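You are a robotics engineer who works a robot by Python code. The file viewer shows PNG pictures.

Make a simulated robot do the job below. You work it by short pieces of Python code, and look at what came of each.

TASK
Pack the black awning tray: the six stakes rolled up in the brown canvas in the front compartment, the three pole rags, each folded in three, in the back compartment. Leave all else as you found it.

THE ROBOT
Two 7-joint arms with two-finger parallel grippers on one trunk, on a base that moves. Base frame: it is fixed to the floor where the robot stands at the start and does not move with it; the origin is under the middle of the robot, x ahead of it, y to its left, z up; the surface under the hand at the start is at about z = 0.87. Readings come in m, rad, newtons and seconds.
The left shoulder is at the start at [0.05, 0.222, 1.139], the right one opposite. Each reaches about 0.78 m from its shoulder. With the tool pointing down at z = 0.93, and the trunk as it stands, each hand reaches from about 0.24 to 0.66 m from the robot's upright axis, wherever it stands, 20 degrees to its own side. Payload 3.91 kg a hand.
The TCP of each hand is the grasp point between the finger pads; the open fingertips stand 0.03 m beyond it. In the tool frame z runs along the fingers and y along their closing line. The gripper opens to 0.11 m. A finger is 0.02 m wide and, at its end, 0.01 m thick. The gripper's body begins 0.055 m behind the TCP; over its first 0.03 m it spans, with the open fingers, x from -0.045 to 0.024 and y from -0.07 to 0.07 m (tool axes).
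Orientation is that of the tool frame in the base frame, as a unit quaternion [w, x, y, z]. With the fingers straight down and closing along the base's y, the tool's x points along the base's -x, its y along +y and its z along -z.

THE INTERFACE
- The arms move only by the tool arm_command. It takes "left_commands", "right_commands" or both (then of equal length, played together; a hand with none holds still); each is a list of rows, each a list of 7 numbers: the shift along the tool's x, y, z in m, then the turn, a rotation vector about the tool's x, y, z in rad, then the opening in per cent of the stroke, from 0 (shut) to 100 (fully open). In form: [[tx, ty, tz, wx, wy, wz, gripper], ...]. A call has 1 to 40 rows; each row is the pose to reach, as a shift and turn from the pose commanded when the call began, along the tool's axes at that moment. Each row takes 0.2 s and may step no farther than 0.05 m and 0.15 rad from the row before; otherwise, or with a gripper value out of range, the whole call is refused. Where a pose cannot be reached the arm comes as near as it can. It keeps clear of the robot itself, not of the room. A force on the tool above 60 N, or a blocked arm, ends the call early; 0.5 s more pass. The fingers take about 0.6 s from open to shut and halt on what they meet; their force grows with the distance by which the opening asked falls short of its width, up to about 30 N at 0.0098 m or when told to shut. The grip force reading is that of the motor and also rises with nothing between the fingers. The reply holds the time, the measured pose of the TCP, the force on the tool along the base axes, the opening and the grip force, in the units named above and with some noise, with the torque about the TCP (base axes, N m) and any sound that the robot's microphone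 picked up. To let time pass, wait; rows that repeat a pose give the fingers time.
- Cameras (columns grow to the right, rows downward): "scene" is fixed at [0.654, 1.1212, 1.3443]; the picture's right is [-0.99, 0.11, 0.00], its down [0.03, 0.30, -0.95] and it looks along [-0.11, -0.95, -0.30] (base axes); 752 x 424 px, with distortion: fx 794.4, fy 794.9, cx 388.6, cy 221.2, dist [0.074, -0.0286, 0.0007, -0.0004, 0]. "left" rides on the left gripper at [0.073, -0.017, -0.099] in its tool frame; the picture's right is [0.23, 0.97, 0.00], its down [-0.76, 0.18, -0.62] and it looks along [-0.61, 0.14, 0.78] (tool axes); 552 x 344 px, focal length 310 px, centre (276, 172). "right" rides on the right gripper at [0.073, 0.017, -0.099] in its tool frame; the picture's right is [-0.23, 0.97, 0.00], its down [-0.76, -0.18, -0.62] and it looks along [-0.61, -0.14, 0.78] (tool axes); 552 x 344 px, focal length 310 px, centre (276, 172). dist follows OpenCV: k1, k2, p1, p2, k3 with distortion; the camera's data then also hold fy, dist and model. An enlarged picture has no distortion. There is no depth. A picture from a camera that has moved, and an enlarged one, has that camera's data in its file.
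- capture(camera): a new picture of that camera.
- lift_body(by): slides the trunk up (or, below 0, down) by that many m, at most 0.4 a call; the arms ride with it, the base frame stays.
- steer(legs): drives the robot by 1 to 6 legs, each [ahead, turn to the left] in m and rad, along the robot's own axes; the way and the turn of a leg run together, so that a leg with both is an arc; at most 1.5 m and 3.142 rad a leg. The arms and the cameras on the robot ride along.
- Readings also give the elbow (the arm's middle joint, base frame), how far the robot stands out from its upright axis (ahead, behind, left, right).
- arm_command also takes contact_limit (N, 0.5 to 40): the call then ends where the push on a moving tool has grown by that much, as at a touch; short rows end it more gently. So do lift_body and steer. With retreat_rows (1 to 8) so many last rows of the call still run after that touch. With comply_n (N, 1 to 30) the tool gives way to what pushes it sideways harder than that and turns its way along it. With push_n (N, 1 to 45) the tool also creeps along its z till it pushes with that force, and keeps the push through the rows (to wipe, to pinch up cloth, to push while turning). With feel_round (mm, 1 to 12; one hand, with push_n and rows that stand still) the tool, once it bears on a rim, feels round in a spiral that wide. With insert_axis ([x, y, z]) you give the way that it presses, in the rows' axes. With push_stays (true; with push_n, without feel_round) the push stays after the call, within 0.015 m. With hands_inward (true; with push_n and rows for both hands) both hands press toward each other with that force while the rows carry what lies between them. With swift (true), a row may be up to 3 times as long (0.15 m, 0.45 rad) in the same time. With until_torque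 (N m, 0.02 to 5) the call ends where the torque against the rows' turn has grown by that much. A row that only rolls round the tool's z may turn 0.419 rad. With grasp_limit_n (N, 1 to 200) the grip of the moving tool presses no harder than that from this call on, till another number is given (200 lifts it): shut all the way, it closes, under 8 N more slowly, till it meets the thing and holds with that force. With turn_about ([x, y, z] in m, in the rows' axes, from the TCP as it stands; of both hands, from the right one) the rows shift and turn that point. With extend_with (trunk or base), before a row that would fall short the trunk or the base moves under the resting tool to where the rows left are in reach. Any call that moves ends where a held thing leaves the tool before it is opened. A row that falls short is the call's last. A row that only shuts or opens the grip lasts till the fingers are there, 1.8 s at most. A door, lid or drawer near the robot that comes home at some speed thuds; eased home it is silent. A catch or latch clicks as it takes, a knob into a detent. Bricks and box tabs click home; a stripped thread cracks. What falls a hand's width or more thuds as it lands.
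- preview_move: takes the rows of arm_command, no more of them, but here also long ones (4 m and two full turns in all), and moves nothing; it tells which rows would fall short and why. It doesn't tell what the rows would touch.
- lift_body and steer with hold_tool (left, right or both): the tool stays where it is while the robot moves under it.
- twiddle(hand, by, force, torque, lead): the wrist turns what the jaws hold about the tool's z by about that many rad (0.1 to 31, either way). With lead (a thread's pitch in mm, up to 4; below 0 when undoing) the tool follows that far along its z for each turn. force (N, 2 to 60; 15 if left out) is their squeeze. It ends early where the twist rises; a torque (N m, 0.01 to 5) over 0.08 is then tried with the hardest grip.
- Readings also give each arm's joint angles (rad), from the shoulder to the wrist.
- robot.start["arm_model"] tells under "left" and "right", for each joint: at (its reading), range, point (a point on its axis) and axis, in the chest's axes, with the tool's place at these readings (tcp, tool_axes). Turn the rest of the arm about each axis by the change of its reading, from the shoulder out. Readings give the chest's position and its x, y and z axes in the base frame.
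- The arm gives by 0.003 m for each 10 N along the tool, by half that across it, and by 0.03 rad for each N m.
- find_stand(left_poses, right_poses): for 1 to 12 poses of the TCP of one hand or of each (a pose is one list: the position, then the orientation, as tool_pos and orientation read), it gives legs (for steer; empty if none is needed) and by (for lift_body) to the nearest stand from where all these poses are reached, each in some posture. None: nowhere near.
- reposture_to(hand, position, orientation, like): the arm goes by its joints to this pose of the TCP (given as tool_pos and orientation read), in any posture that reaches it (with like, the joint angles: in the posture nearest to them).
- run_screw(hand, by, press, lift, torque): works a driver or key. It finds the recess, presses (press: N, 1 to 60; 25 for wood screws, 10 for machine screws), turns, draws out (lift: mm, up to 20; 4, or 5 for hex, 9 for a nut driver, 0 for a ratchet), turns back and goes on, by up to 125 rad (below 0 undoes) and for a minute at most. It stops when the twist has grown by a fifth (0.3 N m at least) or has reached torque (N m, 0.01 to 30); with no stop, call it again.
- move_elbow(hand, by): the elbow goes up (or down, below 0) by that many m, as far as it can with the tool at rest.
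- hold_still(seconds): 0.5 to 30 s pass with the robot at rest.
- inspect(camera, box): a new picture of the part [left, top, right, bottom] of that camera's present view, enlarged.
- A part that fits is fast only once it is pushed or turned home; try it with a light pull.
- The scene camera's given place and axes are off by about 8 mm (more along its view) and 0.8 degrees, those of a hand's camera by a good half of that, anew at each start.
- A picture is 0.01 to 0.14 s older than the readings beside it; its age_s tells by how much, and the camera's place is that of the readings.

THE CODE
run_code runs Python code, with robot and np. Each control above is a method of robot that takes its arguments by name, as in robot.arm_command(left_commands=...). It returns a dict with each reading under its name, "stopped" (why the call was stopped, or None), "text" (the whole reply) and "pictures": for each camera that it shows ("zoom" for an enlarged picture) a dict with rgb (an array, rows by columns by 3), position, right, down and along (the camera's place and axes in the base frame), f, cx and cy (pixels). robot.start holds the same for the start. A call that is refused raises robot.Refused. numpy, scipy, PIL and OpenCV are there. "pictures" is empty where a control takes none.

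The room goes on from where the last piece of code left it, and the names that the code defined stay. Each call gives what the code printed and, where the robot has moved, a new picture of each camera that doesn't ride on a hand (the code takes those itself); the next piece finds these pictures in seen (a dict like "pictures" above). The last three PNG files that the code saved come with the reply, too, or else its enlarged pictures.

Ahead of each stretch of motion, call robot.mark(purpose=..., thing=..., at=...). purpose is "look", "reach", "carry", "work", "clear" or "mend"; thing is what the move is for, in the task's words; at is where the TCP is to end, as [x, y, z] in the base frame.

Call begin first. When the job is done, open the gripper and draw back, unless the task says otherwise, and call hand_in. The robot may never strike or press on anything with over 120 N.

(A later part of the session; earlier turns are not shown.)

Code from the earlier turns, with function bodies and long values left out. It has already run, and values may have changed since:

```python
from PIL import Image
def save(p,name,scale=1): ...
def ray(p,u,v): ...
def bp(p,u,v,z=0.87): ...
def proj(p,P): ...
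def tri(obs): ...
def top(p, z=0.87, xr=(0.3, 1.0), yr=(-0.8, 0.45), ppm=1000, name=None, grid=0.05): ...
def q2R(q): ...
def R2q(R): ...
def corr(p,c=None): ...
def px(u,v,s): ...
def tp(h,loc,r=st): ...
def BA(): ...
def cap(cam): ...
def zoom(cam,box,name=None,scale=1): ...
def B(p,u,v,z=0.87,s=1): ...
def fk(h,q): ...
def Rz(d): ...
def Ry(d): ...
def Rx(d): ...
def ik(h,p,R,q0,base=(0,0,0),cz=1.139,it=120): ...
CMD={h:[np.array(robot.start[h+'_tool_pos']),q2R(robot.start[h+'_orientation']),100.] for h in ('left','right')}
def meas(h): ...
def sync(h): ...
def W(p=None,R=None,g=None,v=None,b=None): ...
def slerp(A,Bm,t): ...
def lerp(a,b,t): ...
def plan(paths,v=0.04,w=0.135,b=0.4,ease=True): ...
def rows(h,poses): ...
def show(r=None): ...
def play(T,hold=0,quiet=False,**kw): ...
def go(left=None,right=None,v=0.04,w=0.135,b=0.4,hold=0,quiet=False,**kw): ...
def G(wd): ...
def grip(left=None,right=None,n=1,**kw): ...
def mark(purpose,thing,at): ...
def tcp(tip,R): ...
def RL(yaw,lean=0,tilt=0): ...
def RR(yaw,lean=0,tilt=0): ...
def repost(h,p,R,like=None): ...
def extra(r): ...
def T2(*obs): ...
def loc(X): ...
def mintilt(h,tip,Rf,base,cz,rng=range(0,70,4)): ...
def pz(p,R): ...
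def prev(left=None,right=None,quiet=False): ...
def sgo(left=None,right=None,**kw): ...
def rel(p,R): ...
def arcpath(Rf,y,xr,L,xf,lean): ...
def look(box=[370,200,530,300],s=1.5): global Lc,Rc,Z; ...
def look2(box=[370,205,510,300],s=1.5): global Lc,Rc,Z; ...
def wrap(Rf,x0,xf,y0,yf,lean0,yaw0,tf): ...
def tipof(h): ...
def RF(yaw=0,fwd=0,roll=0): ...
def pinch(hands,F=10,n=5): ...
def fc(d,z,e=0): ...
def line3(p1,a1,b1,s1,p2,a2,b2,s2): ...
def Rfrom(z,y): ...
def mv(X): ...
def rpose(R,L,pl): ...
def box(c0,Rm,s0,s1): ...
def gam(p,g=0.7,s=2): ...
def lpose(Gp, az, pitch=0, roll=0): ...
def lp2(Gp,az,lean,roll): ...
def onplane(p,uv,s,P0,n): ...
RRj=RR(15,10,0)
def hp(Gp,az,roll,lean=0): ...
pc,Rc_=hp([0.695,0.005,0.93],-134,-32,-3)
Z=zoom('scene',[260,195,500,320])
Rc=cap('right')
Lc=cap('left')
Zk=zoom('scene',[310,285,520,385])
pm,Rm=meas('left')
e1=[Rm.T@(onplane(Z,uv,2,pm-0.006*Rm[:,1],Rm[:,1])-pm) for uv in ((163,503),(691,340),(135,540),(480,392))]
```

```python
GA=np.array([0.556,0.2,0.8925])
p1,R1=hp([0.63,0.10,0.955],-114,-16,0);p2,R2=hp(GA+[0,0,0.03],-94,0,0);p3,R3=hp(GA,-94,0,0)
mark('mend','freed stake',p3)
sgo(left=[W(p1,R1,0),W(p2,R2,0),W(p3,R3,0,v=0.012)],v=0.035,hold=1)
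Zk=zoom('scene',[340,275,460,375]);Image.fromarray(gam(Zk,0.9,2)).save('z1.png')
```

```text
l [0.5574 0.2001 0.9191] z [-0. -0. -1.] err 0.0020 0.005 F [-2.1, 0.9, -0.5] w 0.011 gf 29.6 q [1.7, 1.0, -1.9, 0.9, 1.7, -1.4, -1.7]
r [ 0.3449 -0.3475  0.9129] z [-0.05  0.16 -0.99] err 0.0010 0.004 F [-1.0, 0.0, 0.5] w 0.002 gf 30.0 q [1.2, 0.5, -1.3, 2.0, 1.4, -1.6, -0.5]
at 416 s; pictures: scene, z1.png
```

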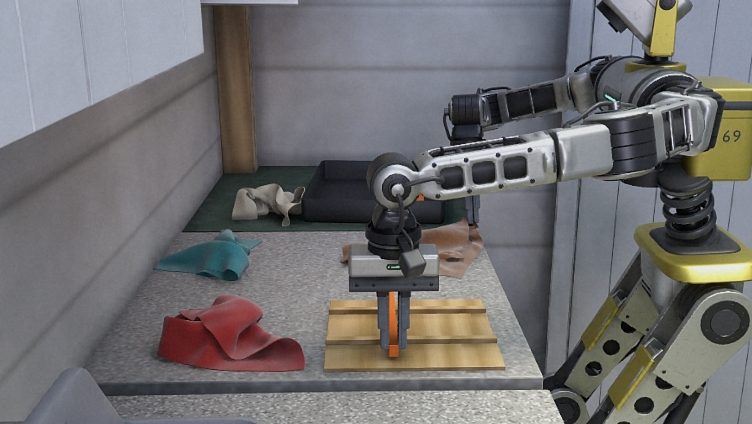

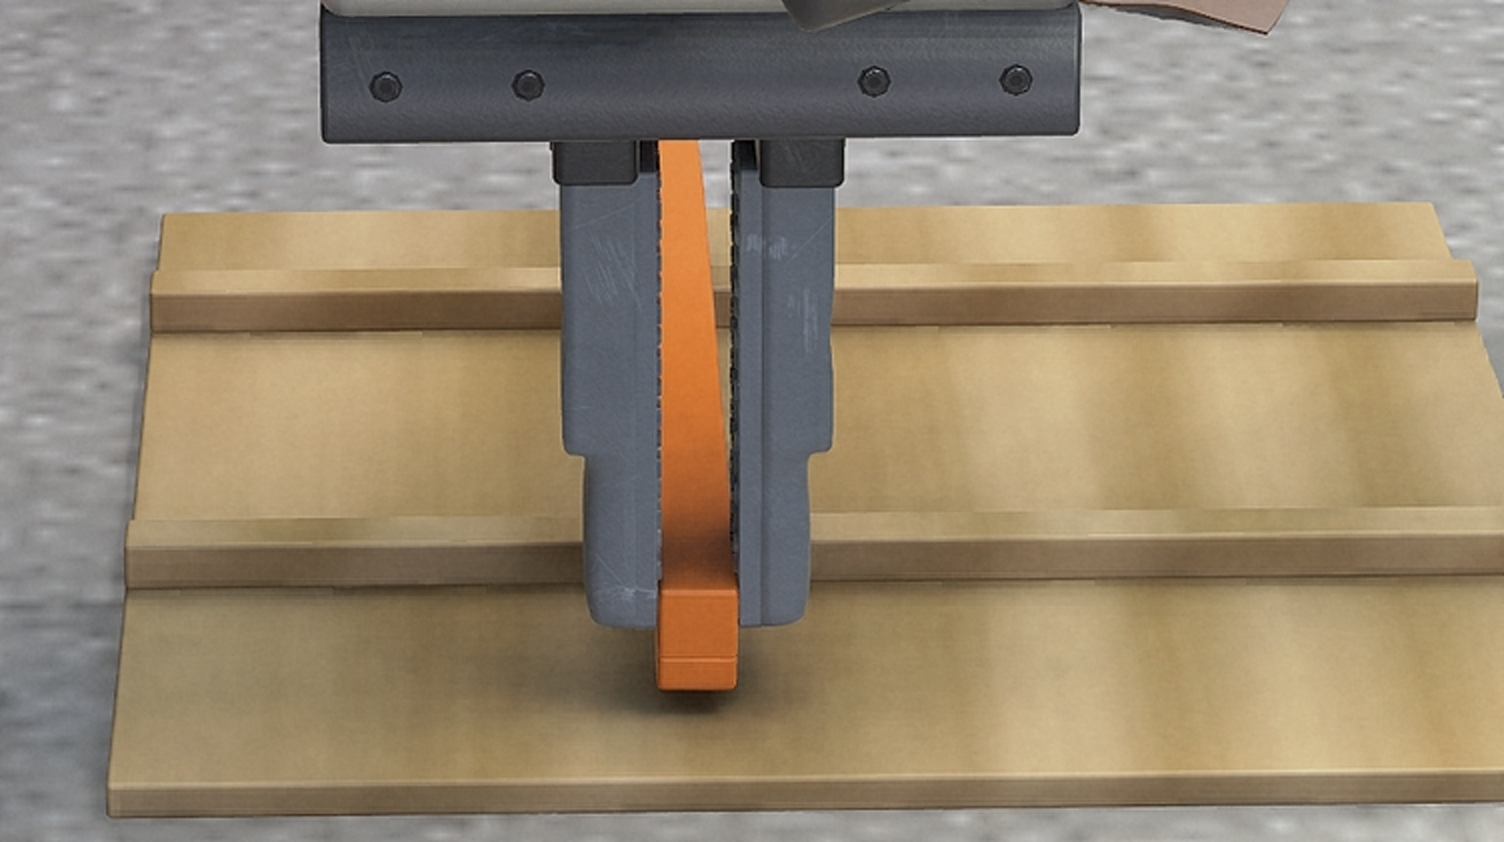

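```python
print(B(Z,503,452,0.876,2),B(Z,600,462,0.876,2),B(Z,790,455,0.876,2))
mark('clear','freed stake',p3+[0,0,0.05])
grip(left=G(0.022),quiet=True)
pq,Rq_=hp([0.595,-0.14,0.95],-140,-5,6)
pm_,Rm_=hp([0.575,0.03,0.97],-115,-2,3)
mark('mend','brown canvas',pq)
sgo(left=[W(p3+[0,0,0.04],R3,G(0.024),v=0.03),W(pm_,Rm_,G(0.026)),W(pq,Rq_,G(0.026))])
Z=zoom('scene',[325,205,495,300]);Image.fromarray(gam(Z,0.8,2)).save('z1.png')
Lc=cap('left');Image.fromarray(gam(Lc,0.8,2.5)).save('l.png')
```

```text
[ 0.6086 -0.1553  0.876 ] [ 0.5829 -0.1452  0.876 ] [ 0.5314 -0.146   0.876 ]
l [ 0.5957 -0.1367  0.9774] z [-0.02 -0.13 -0.99] err 0.0006 0.005 F [-1.0, 3.2, -0.2] w 0.025 gf 0.0 q [1.7, 0.5, -1.7, 1.0, 1.8, -1.5, -1.8]
r [ 0.3448 -0.3473  0.913 ] z [-0.05  0.16 -0.99] err 0.0010 0.004 F [-1.4, -1.8, 1.8] w 0.002 gf 29.5 q [1.2, 0.5, -1.3, 2.0, 1.4, -1.6, -0.5]
at 420 s; pictures: scene, z1.png, l.png
```

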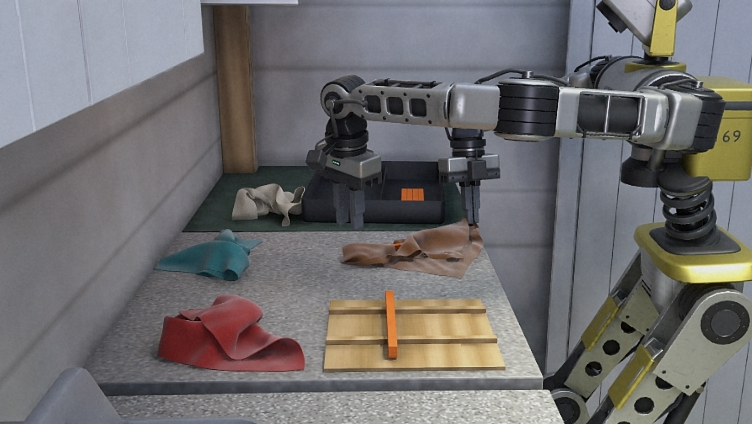

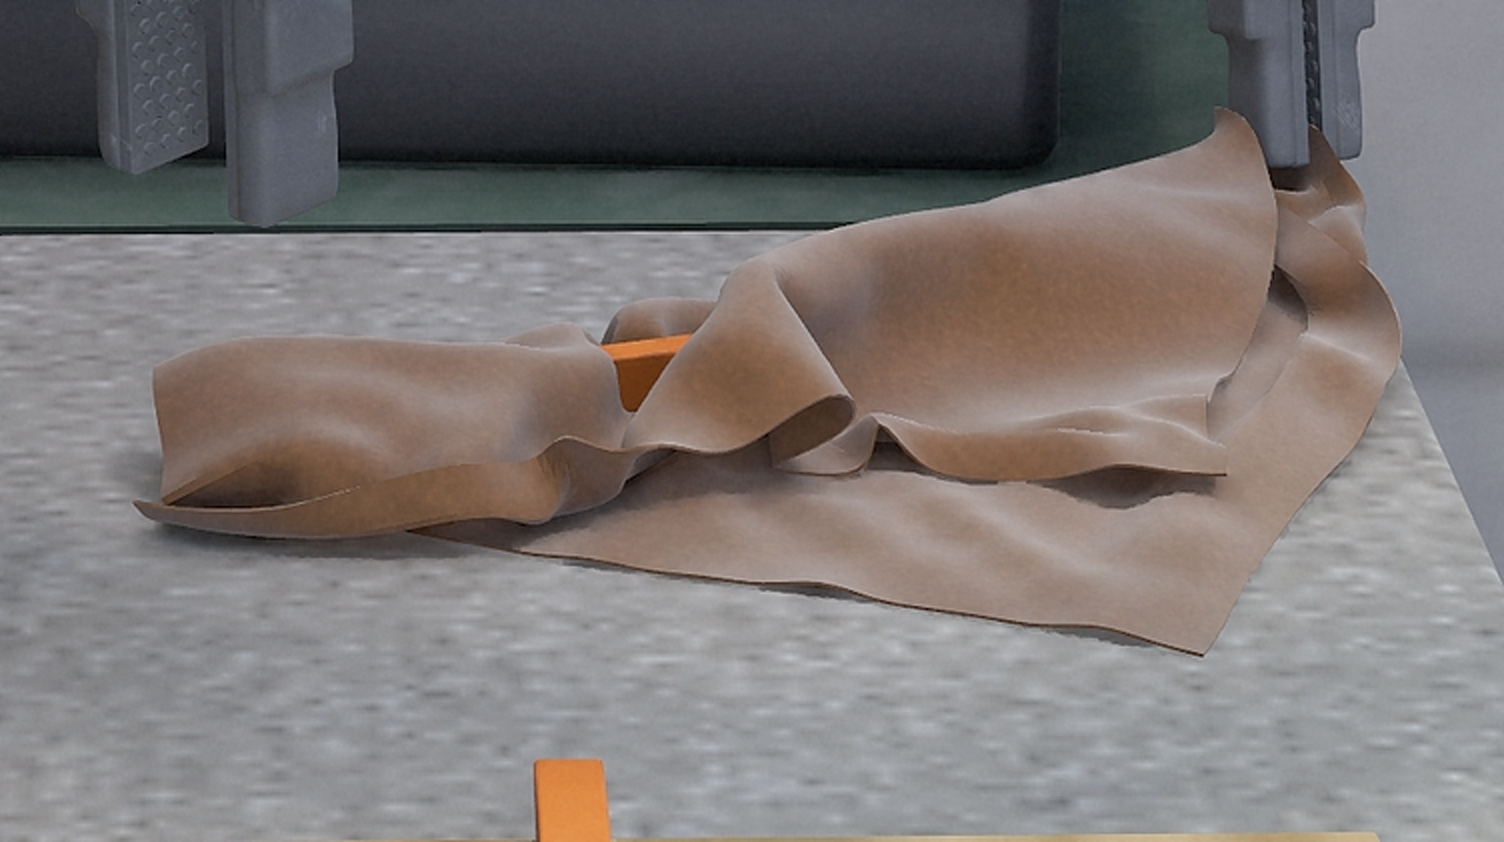

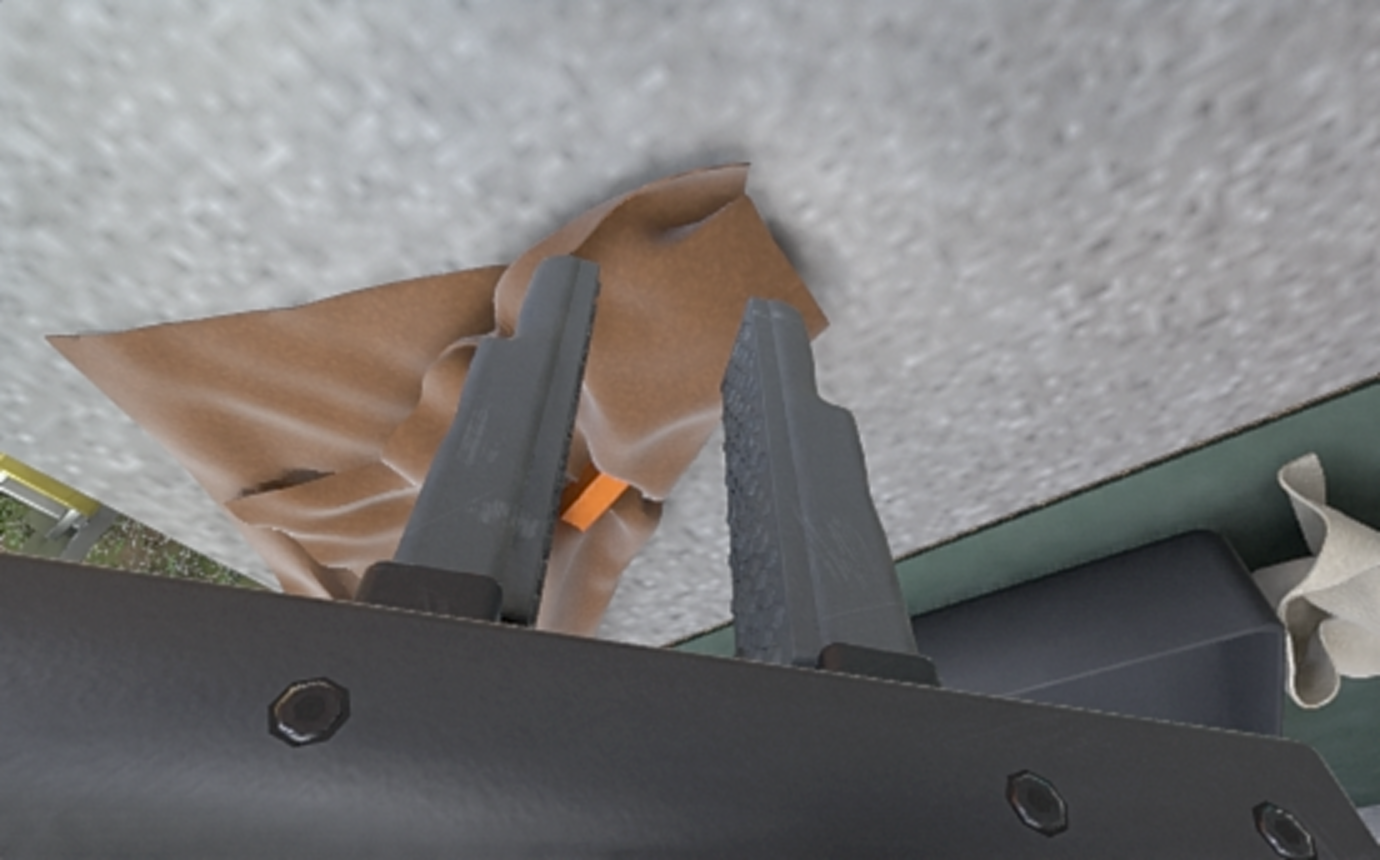

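```python
Lz=zoom('left',[200,45,350,139]);Image.fromarray(gam(Lz,0.8,2.5)).save('l.png')
Z2=zoom('scene',[330,240,400,280]);Image.fromarray(gam(Z2,0.8,2)).save('z1.png')
print(T2((Lc,750,163,2.5),(Z,134,502,2)),T2((Lc,828,323,2.5),(Z,154,372,2)),T2((Lc,747,196,2.5),(Z,163,502,2)))
print('B',T2((Lc,600,474,2.5),(Z,613,360,2)),T2((Lc,561,517,2.5),(Z,678,352,2)))
```

```text
(array([ 0.6089, -0.1587,  0.8762]), array([0., 0.])) (array([ 0.6024, -0.2076,  0.8857]), array([0.0005, 0.0005])) (array([ 0.6028, -0.1675,  0.8728]), array([0.0002, 0.0002]))
B (array([ 0.5096, -0.2166,  0.8828]), array([0.0008, 0.0008])) (array([ 0.4937, -0.2172,  0.8875]), array([0.0051, 0.0051]))
at 420 s; pictures: l.png, z1.png
```

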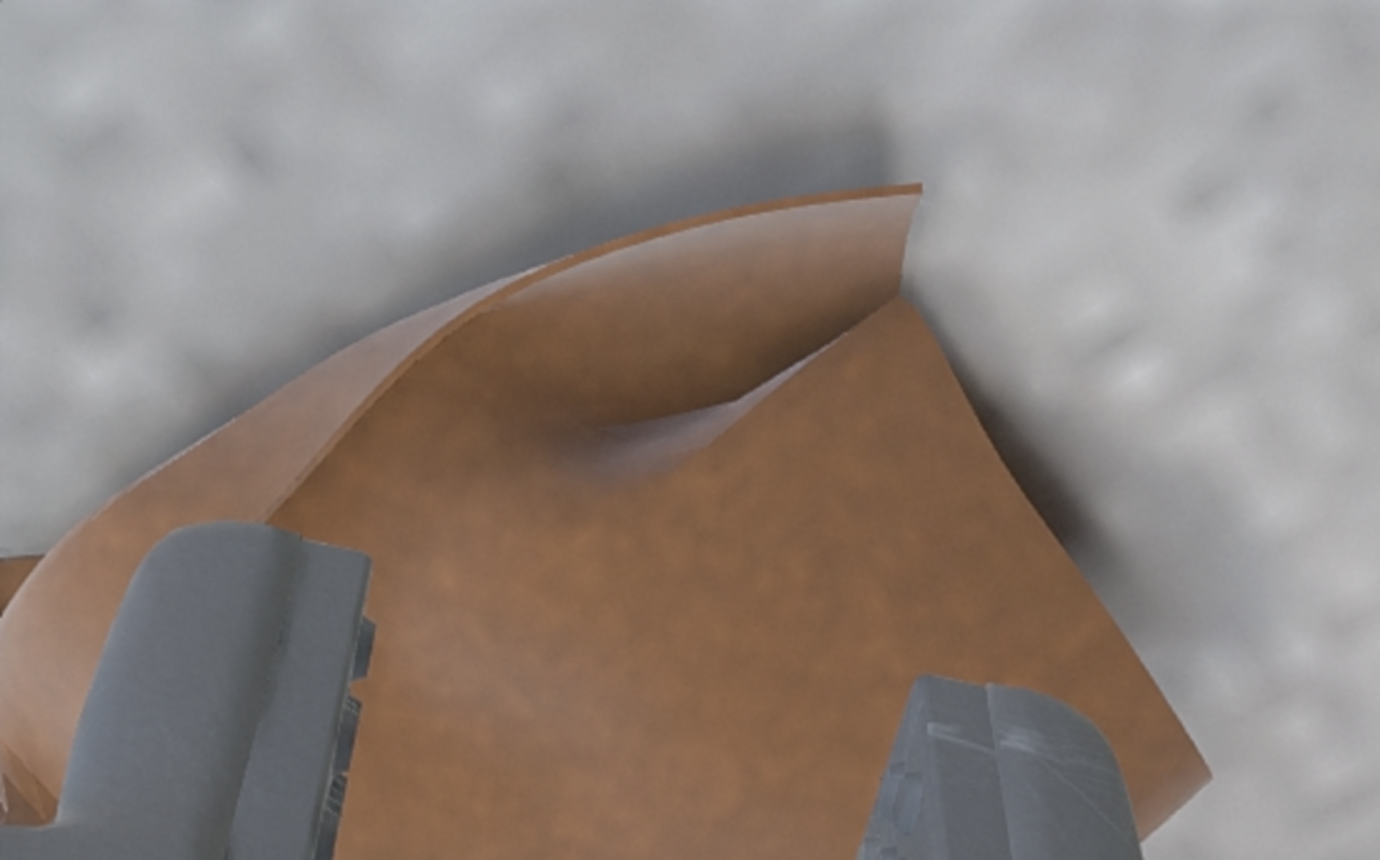

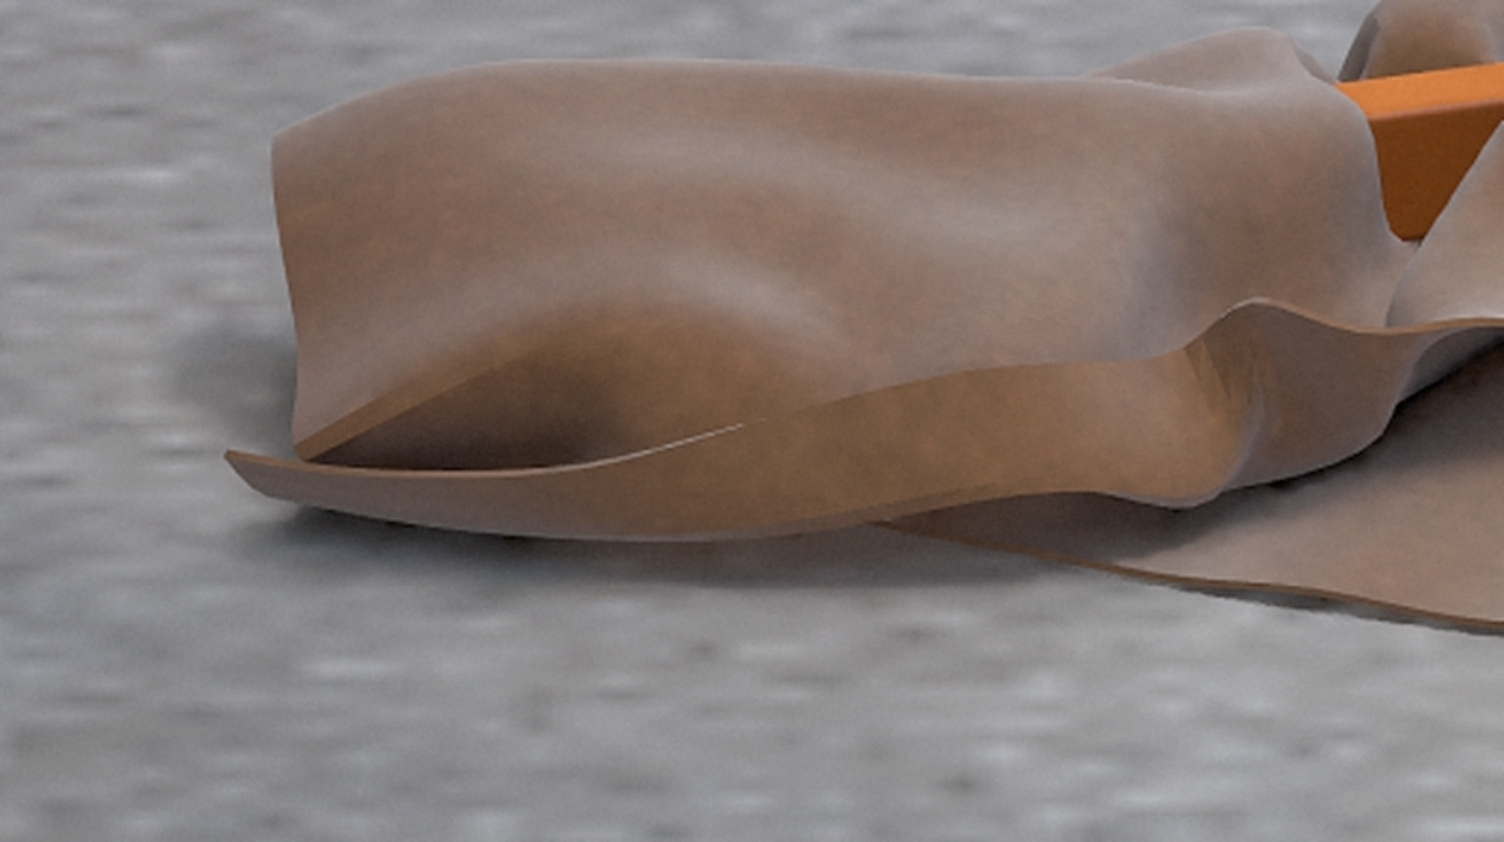

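```python
print(B(Lz,760,207,0.877,2.5),B(Lz,570,262,0.879,2.5))
Rk=Rz(-178+90)@Rx(3)@Ry(-3)@RL(0,0,0)
tk=np.array([0.594,-0.1615,0.8724])
mark('mend','brown canvas',tcp(tk,Rk))
sgo(left=[W(tcp(tk+[0,0.002,0.03],Rk),Rk,G(0.022)),W(tcp(tk,Rk),Rk,v=0.01)],v=0.025,quiet=True)
grip(left=0)
Lz2=zoom('left',[205,75,345,163]);Image.fromarray(gam(Lz2,0.8,2)).save('l.png')
Z=zoom('scene',[325,205,495,300]);Image.fromarray(gam(Z,0.8,2)).save('z1.png')
```

```text
[ 0.5996 -0.1531  0.877 ] [ 0.5876 -0.1474  0.879 ]
l [ 0.5921 -0.1603  0.9032] z [ 0.06 -0.05 -1.  ] err 0.0010 0.005 F [-0.7, -0.3, 1.8] w 0.0018 gf 29.8 q [1.6, 0.5, -1.8, 1.1, 1.7, -1.3, -2.3]
r [ 0.3446 -0.3475  0.913 ] z [-0.05  0.16 -0.99] err 0.0008 0.004 F [-1.0, -0.8, 1.2] w 0.002 gf 29.9 q [1.2, 0.5, -1.3, 2.0, 1.4, -1.6, -0.5]
at 423 s; pictures: scene, l.png, z1.png
```

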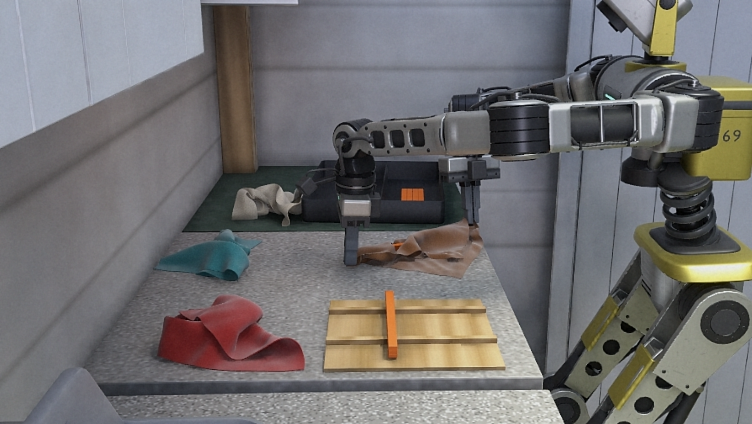

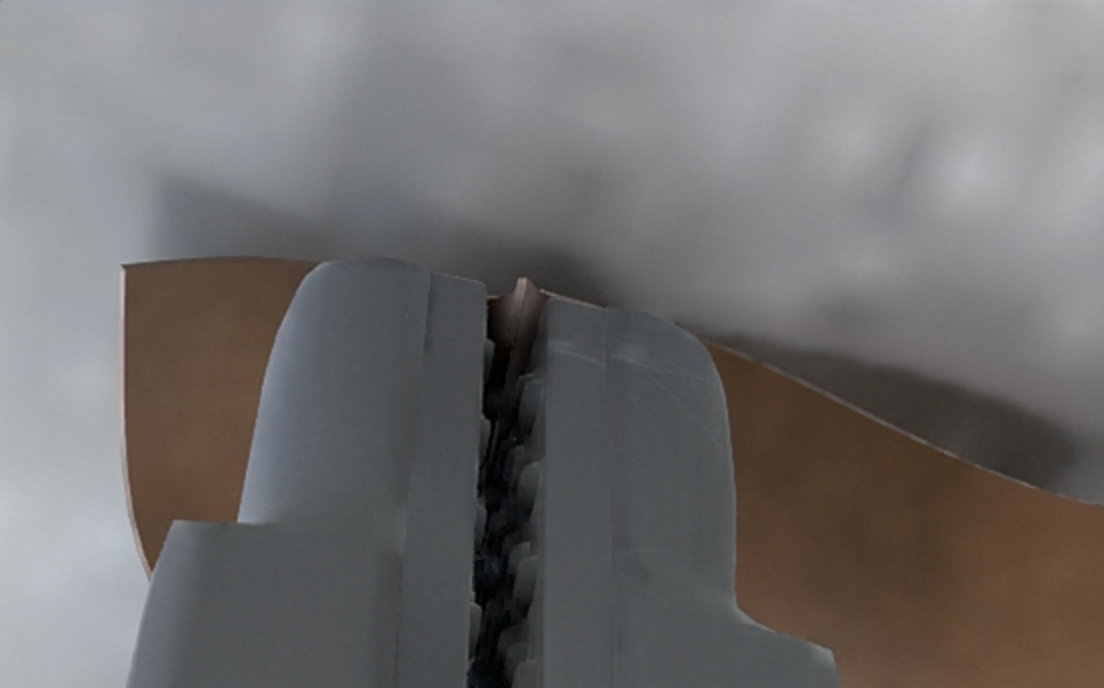

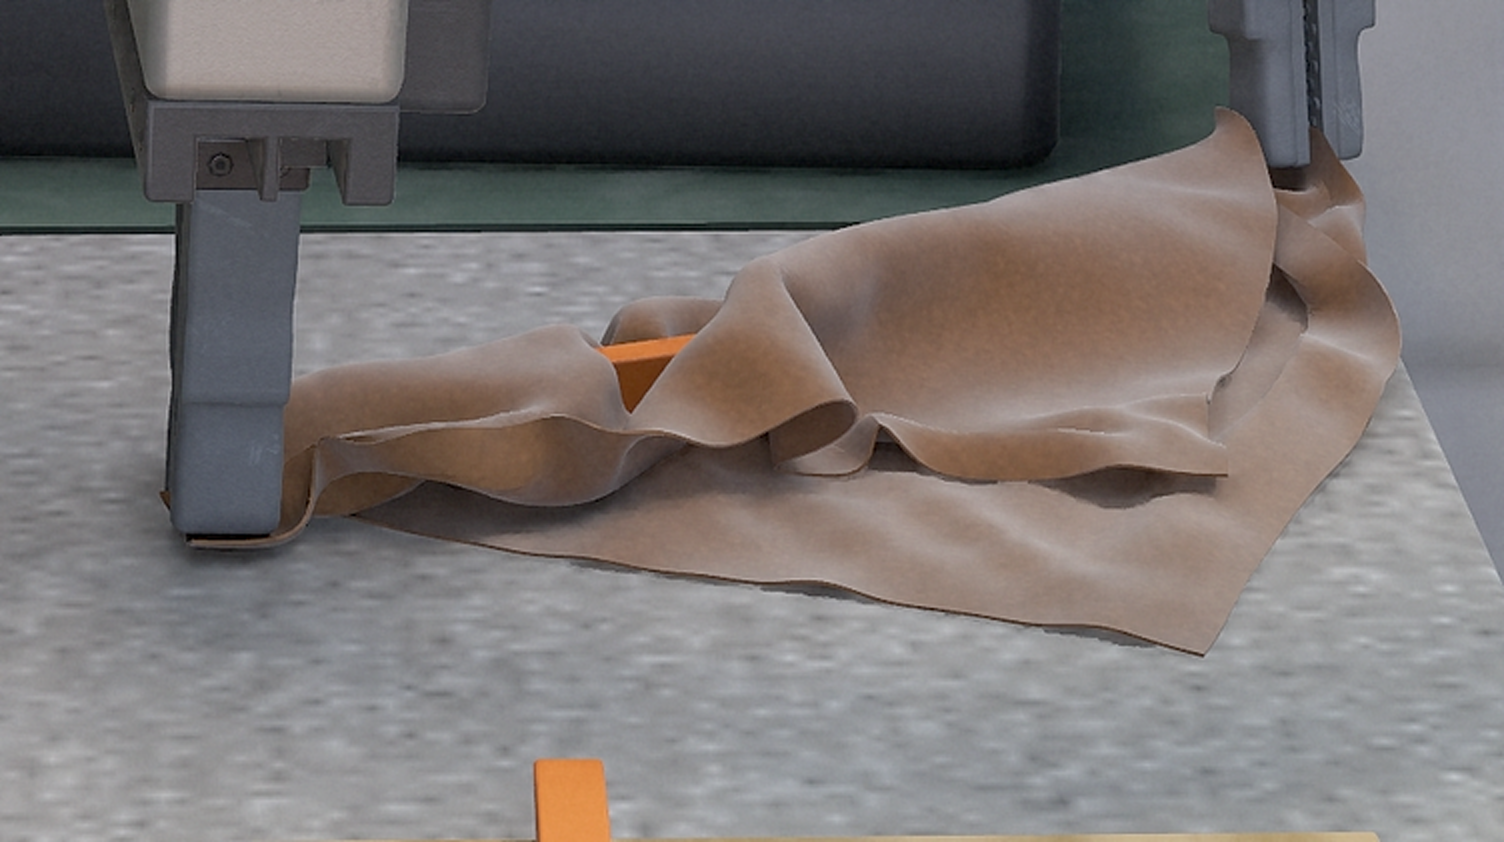

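```python
ps=cap('scene'); pl=cap('left'); pr=cap('right')
Image.fromarray(gam(ps,0.7,2)).save('s.png')
Image.fromarray(gam(pl,0.7,2)).save('l.png')
Image.fromarray(gam(pr,0.7,2)).save('r.png')
print(CMD)
```

```text
{'left': [array([ 0.59237823, -0.1599856 ,  0.90231783]), array([[ 0.9980212 ,  0.03211428,  0.05405889],
       [ 0.03485167, -0.99811679, -0.05048008],
       [ 0.05233596,  0.05226423, -0.99726095]]), 0], 'right': [array([ 0.3443483 , -0.34803194,  0.91354423]), array([[ 2.54887002e-01, -9.65925826e-01, -4.49434555e-02],
       [-9.51251243e-01, -2.58819045e-01,  1.67731259e-01],
       [-1.73648178e-01,  3.85576410e-17, -9.84807753e-01]]), np.float64(0.0)]}
at 423 s; pictures: s.png, l.png, r.png
```

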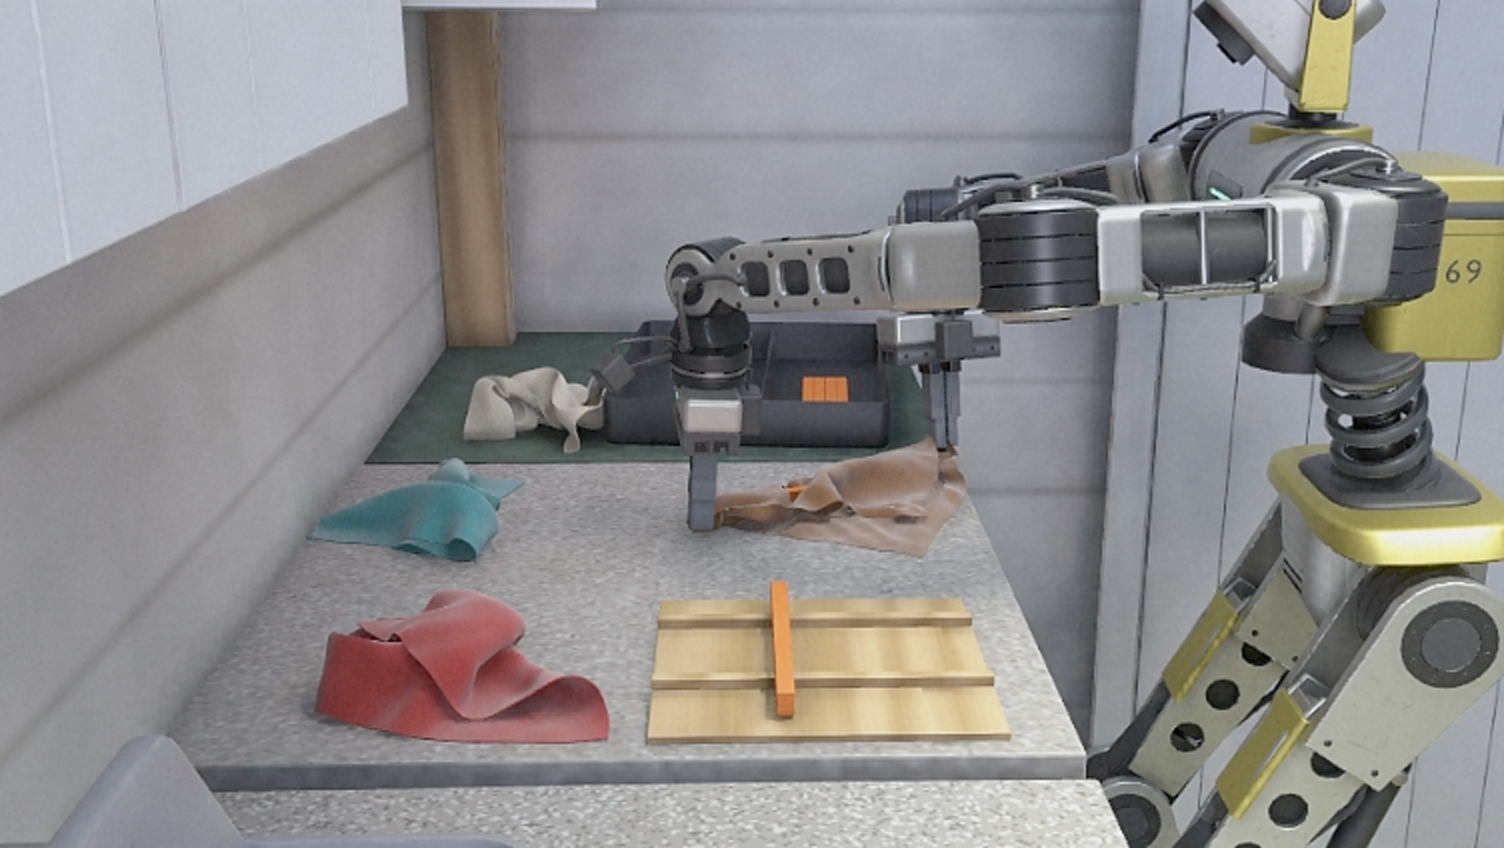

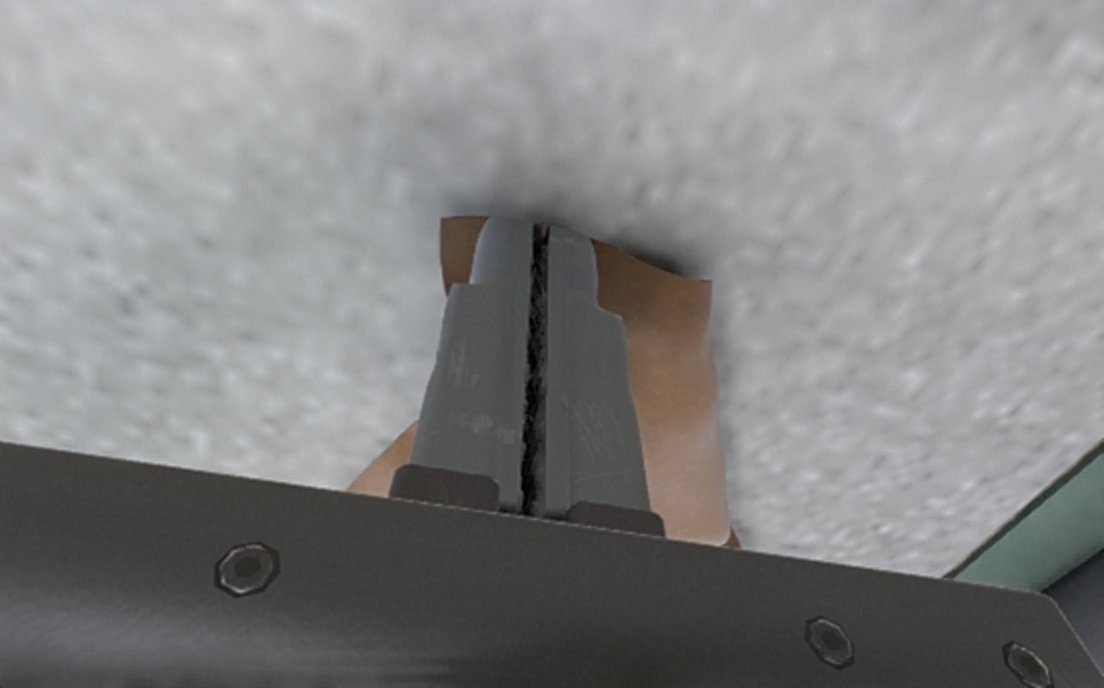

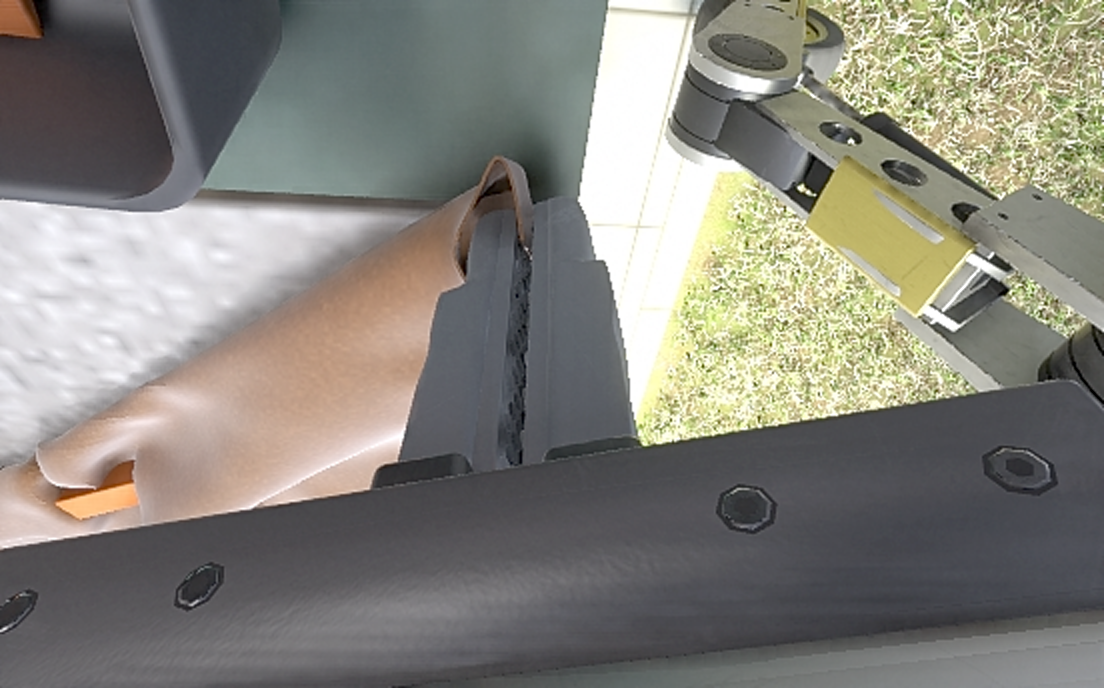

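```python
p0,R0,_=CMD['left']
t0=tipof('left'); print(t0)
R1=Ry(-12)@Rx(-6)@R0
print(R1[:,2])
R2=Ry(-22)@Rx(-14)@R0
print(R2[:,2])
pA=tcp(np.array([0.600,-0.175,0.915]),R1)
pB=tcp(np.array([0.63,-0.225,0.915]),R2)
prev(left=[W(pA,R1,0),W(pB,R2,0)])
```

```text
[ 0.594  -0.1615  0.8724]
[ 0.25798688 -0.1544457  -0.95372391]
[ 0.40803134 -0.29023986 -0.86560456]
every row is in reach
at 423 s; pictures: scene
```

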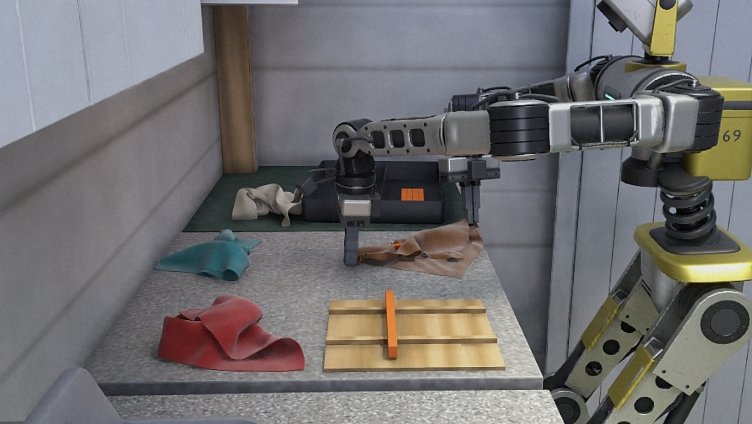

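```python
mark('mend','brown canvas: lift the flap off the caught stake',pA)
go(left=[W(tcp(np.array([0.594,-0.163,0.892]),R0),R0,0),W(pA,R1,0)],v=0.02)
z=zoom('scene',[320,205,500,305],'z.png',1.5)
pl=cap('left'); pr=cap('right')
Image.fromarray(gam(pl,0.7,2)).save('l.png')
Image.fromarray(gam(pr,0.7,2)).save('r.png')
```

```text
l [ 0.5921 -0.1705  0.9437] z [ 0.26 -0.16 -0.95] err 0.0002 0.006 F [-2.1, 0.8, -1.4] w 0.0018 gf 29.6 q [1.6, 0.6, -1.7, 1.4, 1.5, -1.2, -2.2]
r [ 0.3448 -0.3475  0.913 ] z [-0.05  0.16 -0.99] err 0.0009 0.004 F [-1.3, -1.0, 0.6] w 0.002 gf 29.7 q [1.2, 0.5, -1.3, 2.0, 1.4, -1.6, -0.5]
at 424 s; pictures: scene, z.png, l.png, r.png
```

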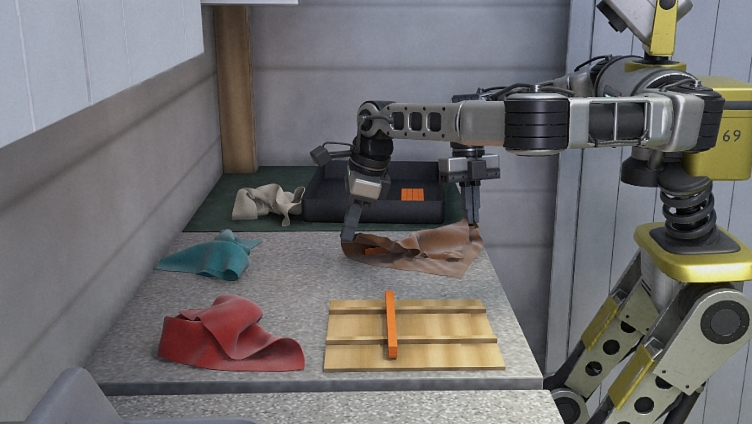

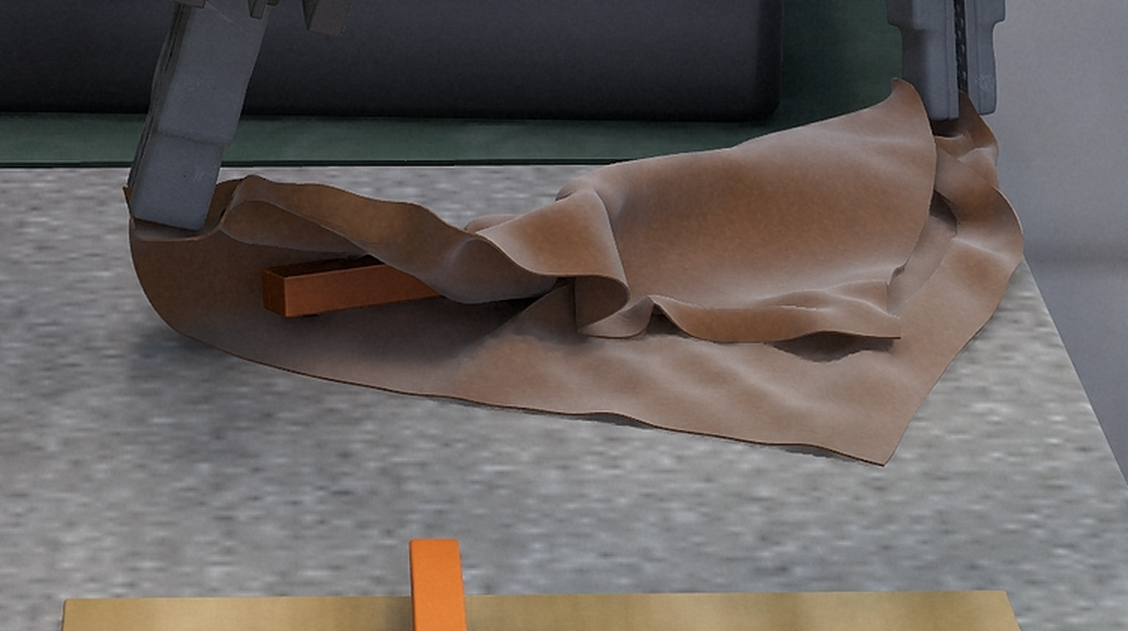

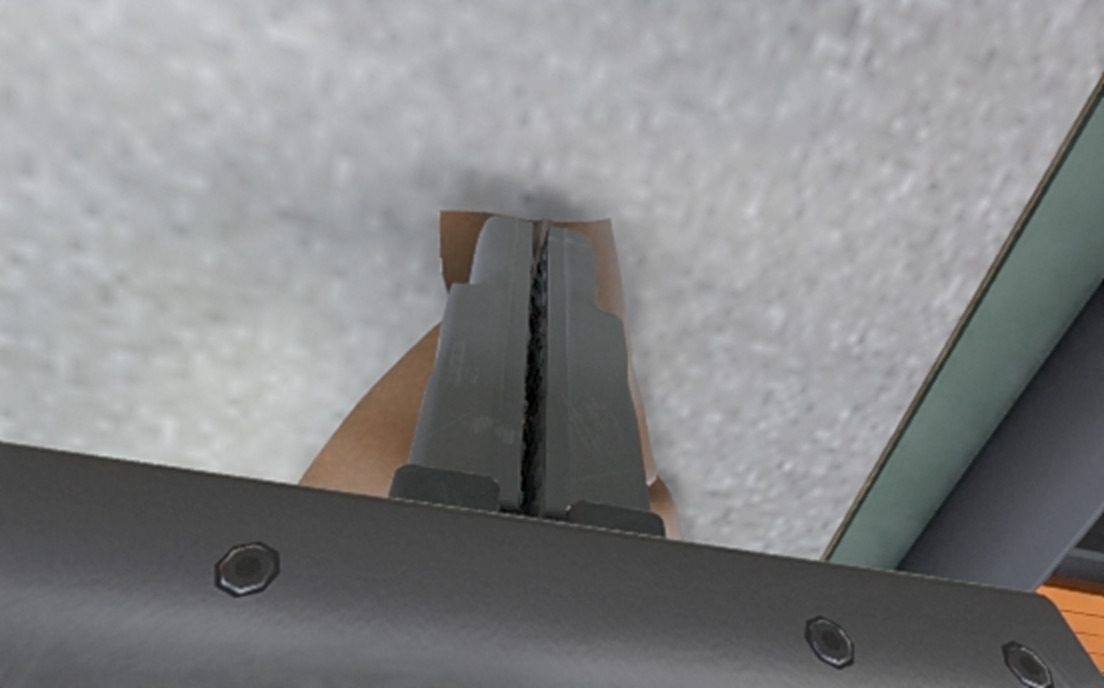

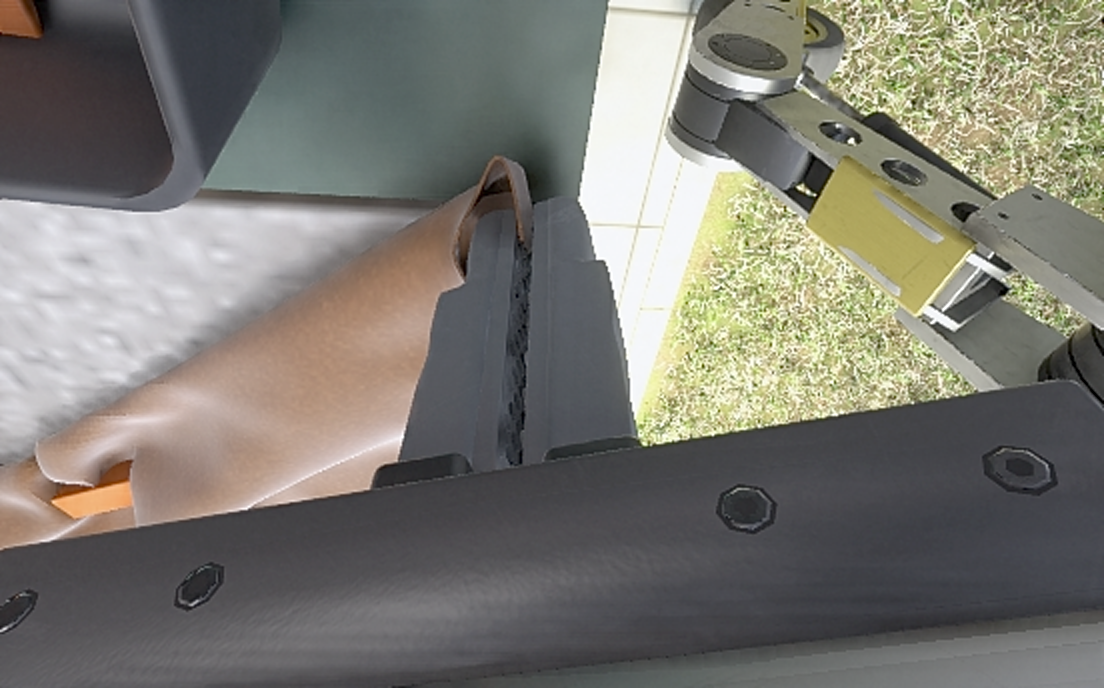

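```python
print(B(z,285,278,0.888,1.5),B(z,264,270,0.888,1.5),B(z,385,265,0.888,1.5),B(z,286,318,0.876,1.5))
pB=tcp(np.array([0.622,-0.225,0.915]),R2)
R3=Ry(-24)@Rx(-18)@R0
pC=tcp(np.array([0.635,-0.268,0.888]),R3)
mark('mend','brown canvas: fold the flap off the caught stake',pC)
sgo(left=[W(pB,R2,0),W(pC,R3,0)],v=0.02)
z=zoom('scene',[320,205,500,305],'z.png',1.5)
pl=cap('left'); pr=cap('right')
Image.fromarray(gam(pl,0.7,2)).save('l.png')
Image.fromarray(gam(pr,0.7,2)).save('r.png')
```

```text
[ 0.5637 -0.1862  0.888 ] [ 0.569  -0.1935  0.888 ] [ 0.5351 -0.1948  0.888 ] [ 0.5634 -0.1868  0.876 ]
l [ 0.6219 -0.2575  0.9127] z [ 0.43 -0.36 -0.83] err 0.0004 0.004 F [-0.7, 1.1, 0.1] w 0.0018 gf 30.4 q [1.5, 0.4, -1.7, 1.3, 1.4, -0.8, -2.1]
r [ 0.3448 -0.3473  0.913 ] z [-0.05  0.16 -0.99] err 0.0010 0.004 F [-1.6, -1.4, 0.2] w 0.002 gf 30.2 q [1.2, 0.5, -1.3, 2.0, 1.4, -1.6, -0.5]
at 425 s; pictures: scene, z.png, l.png, r.png
```

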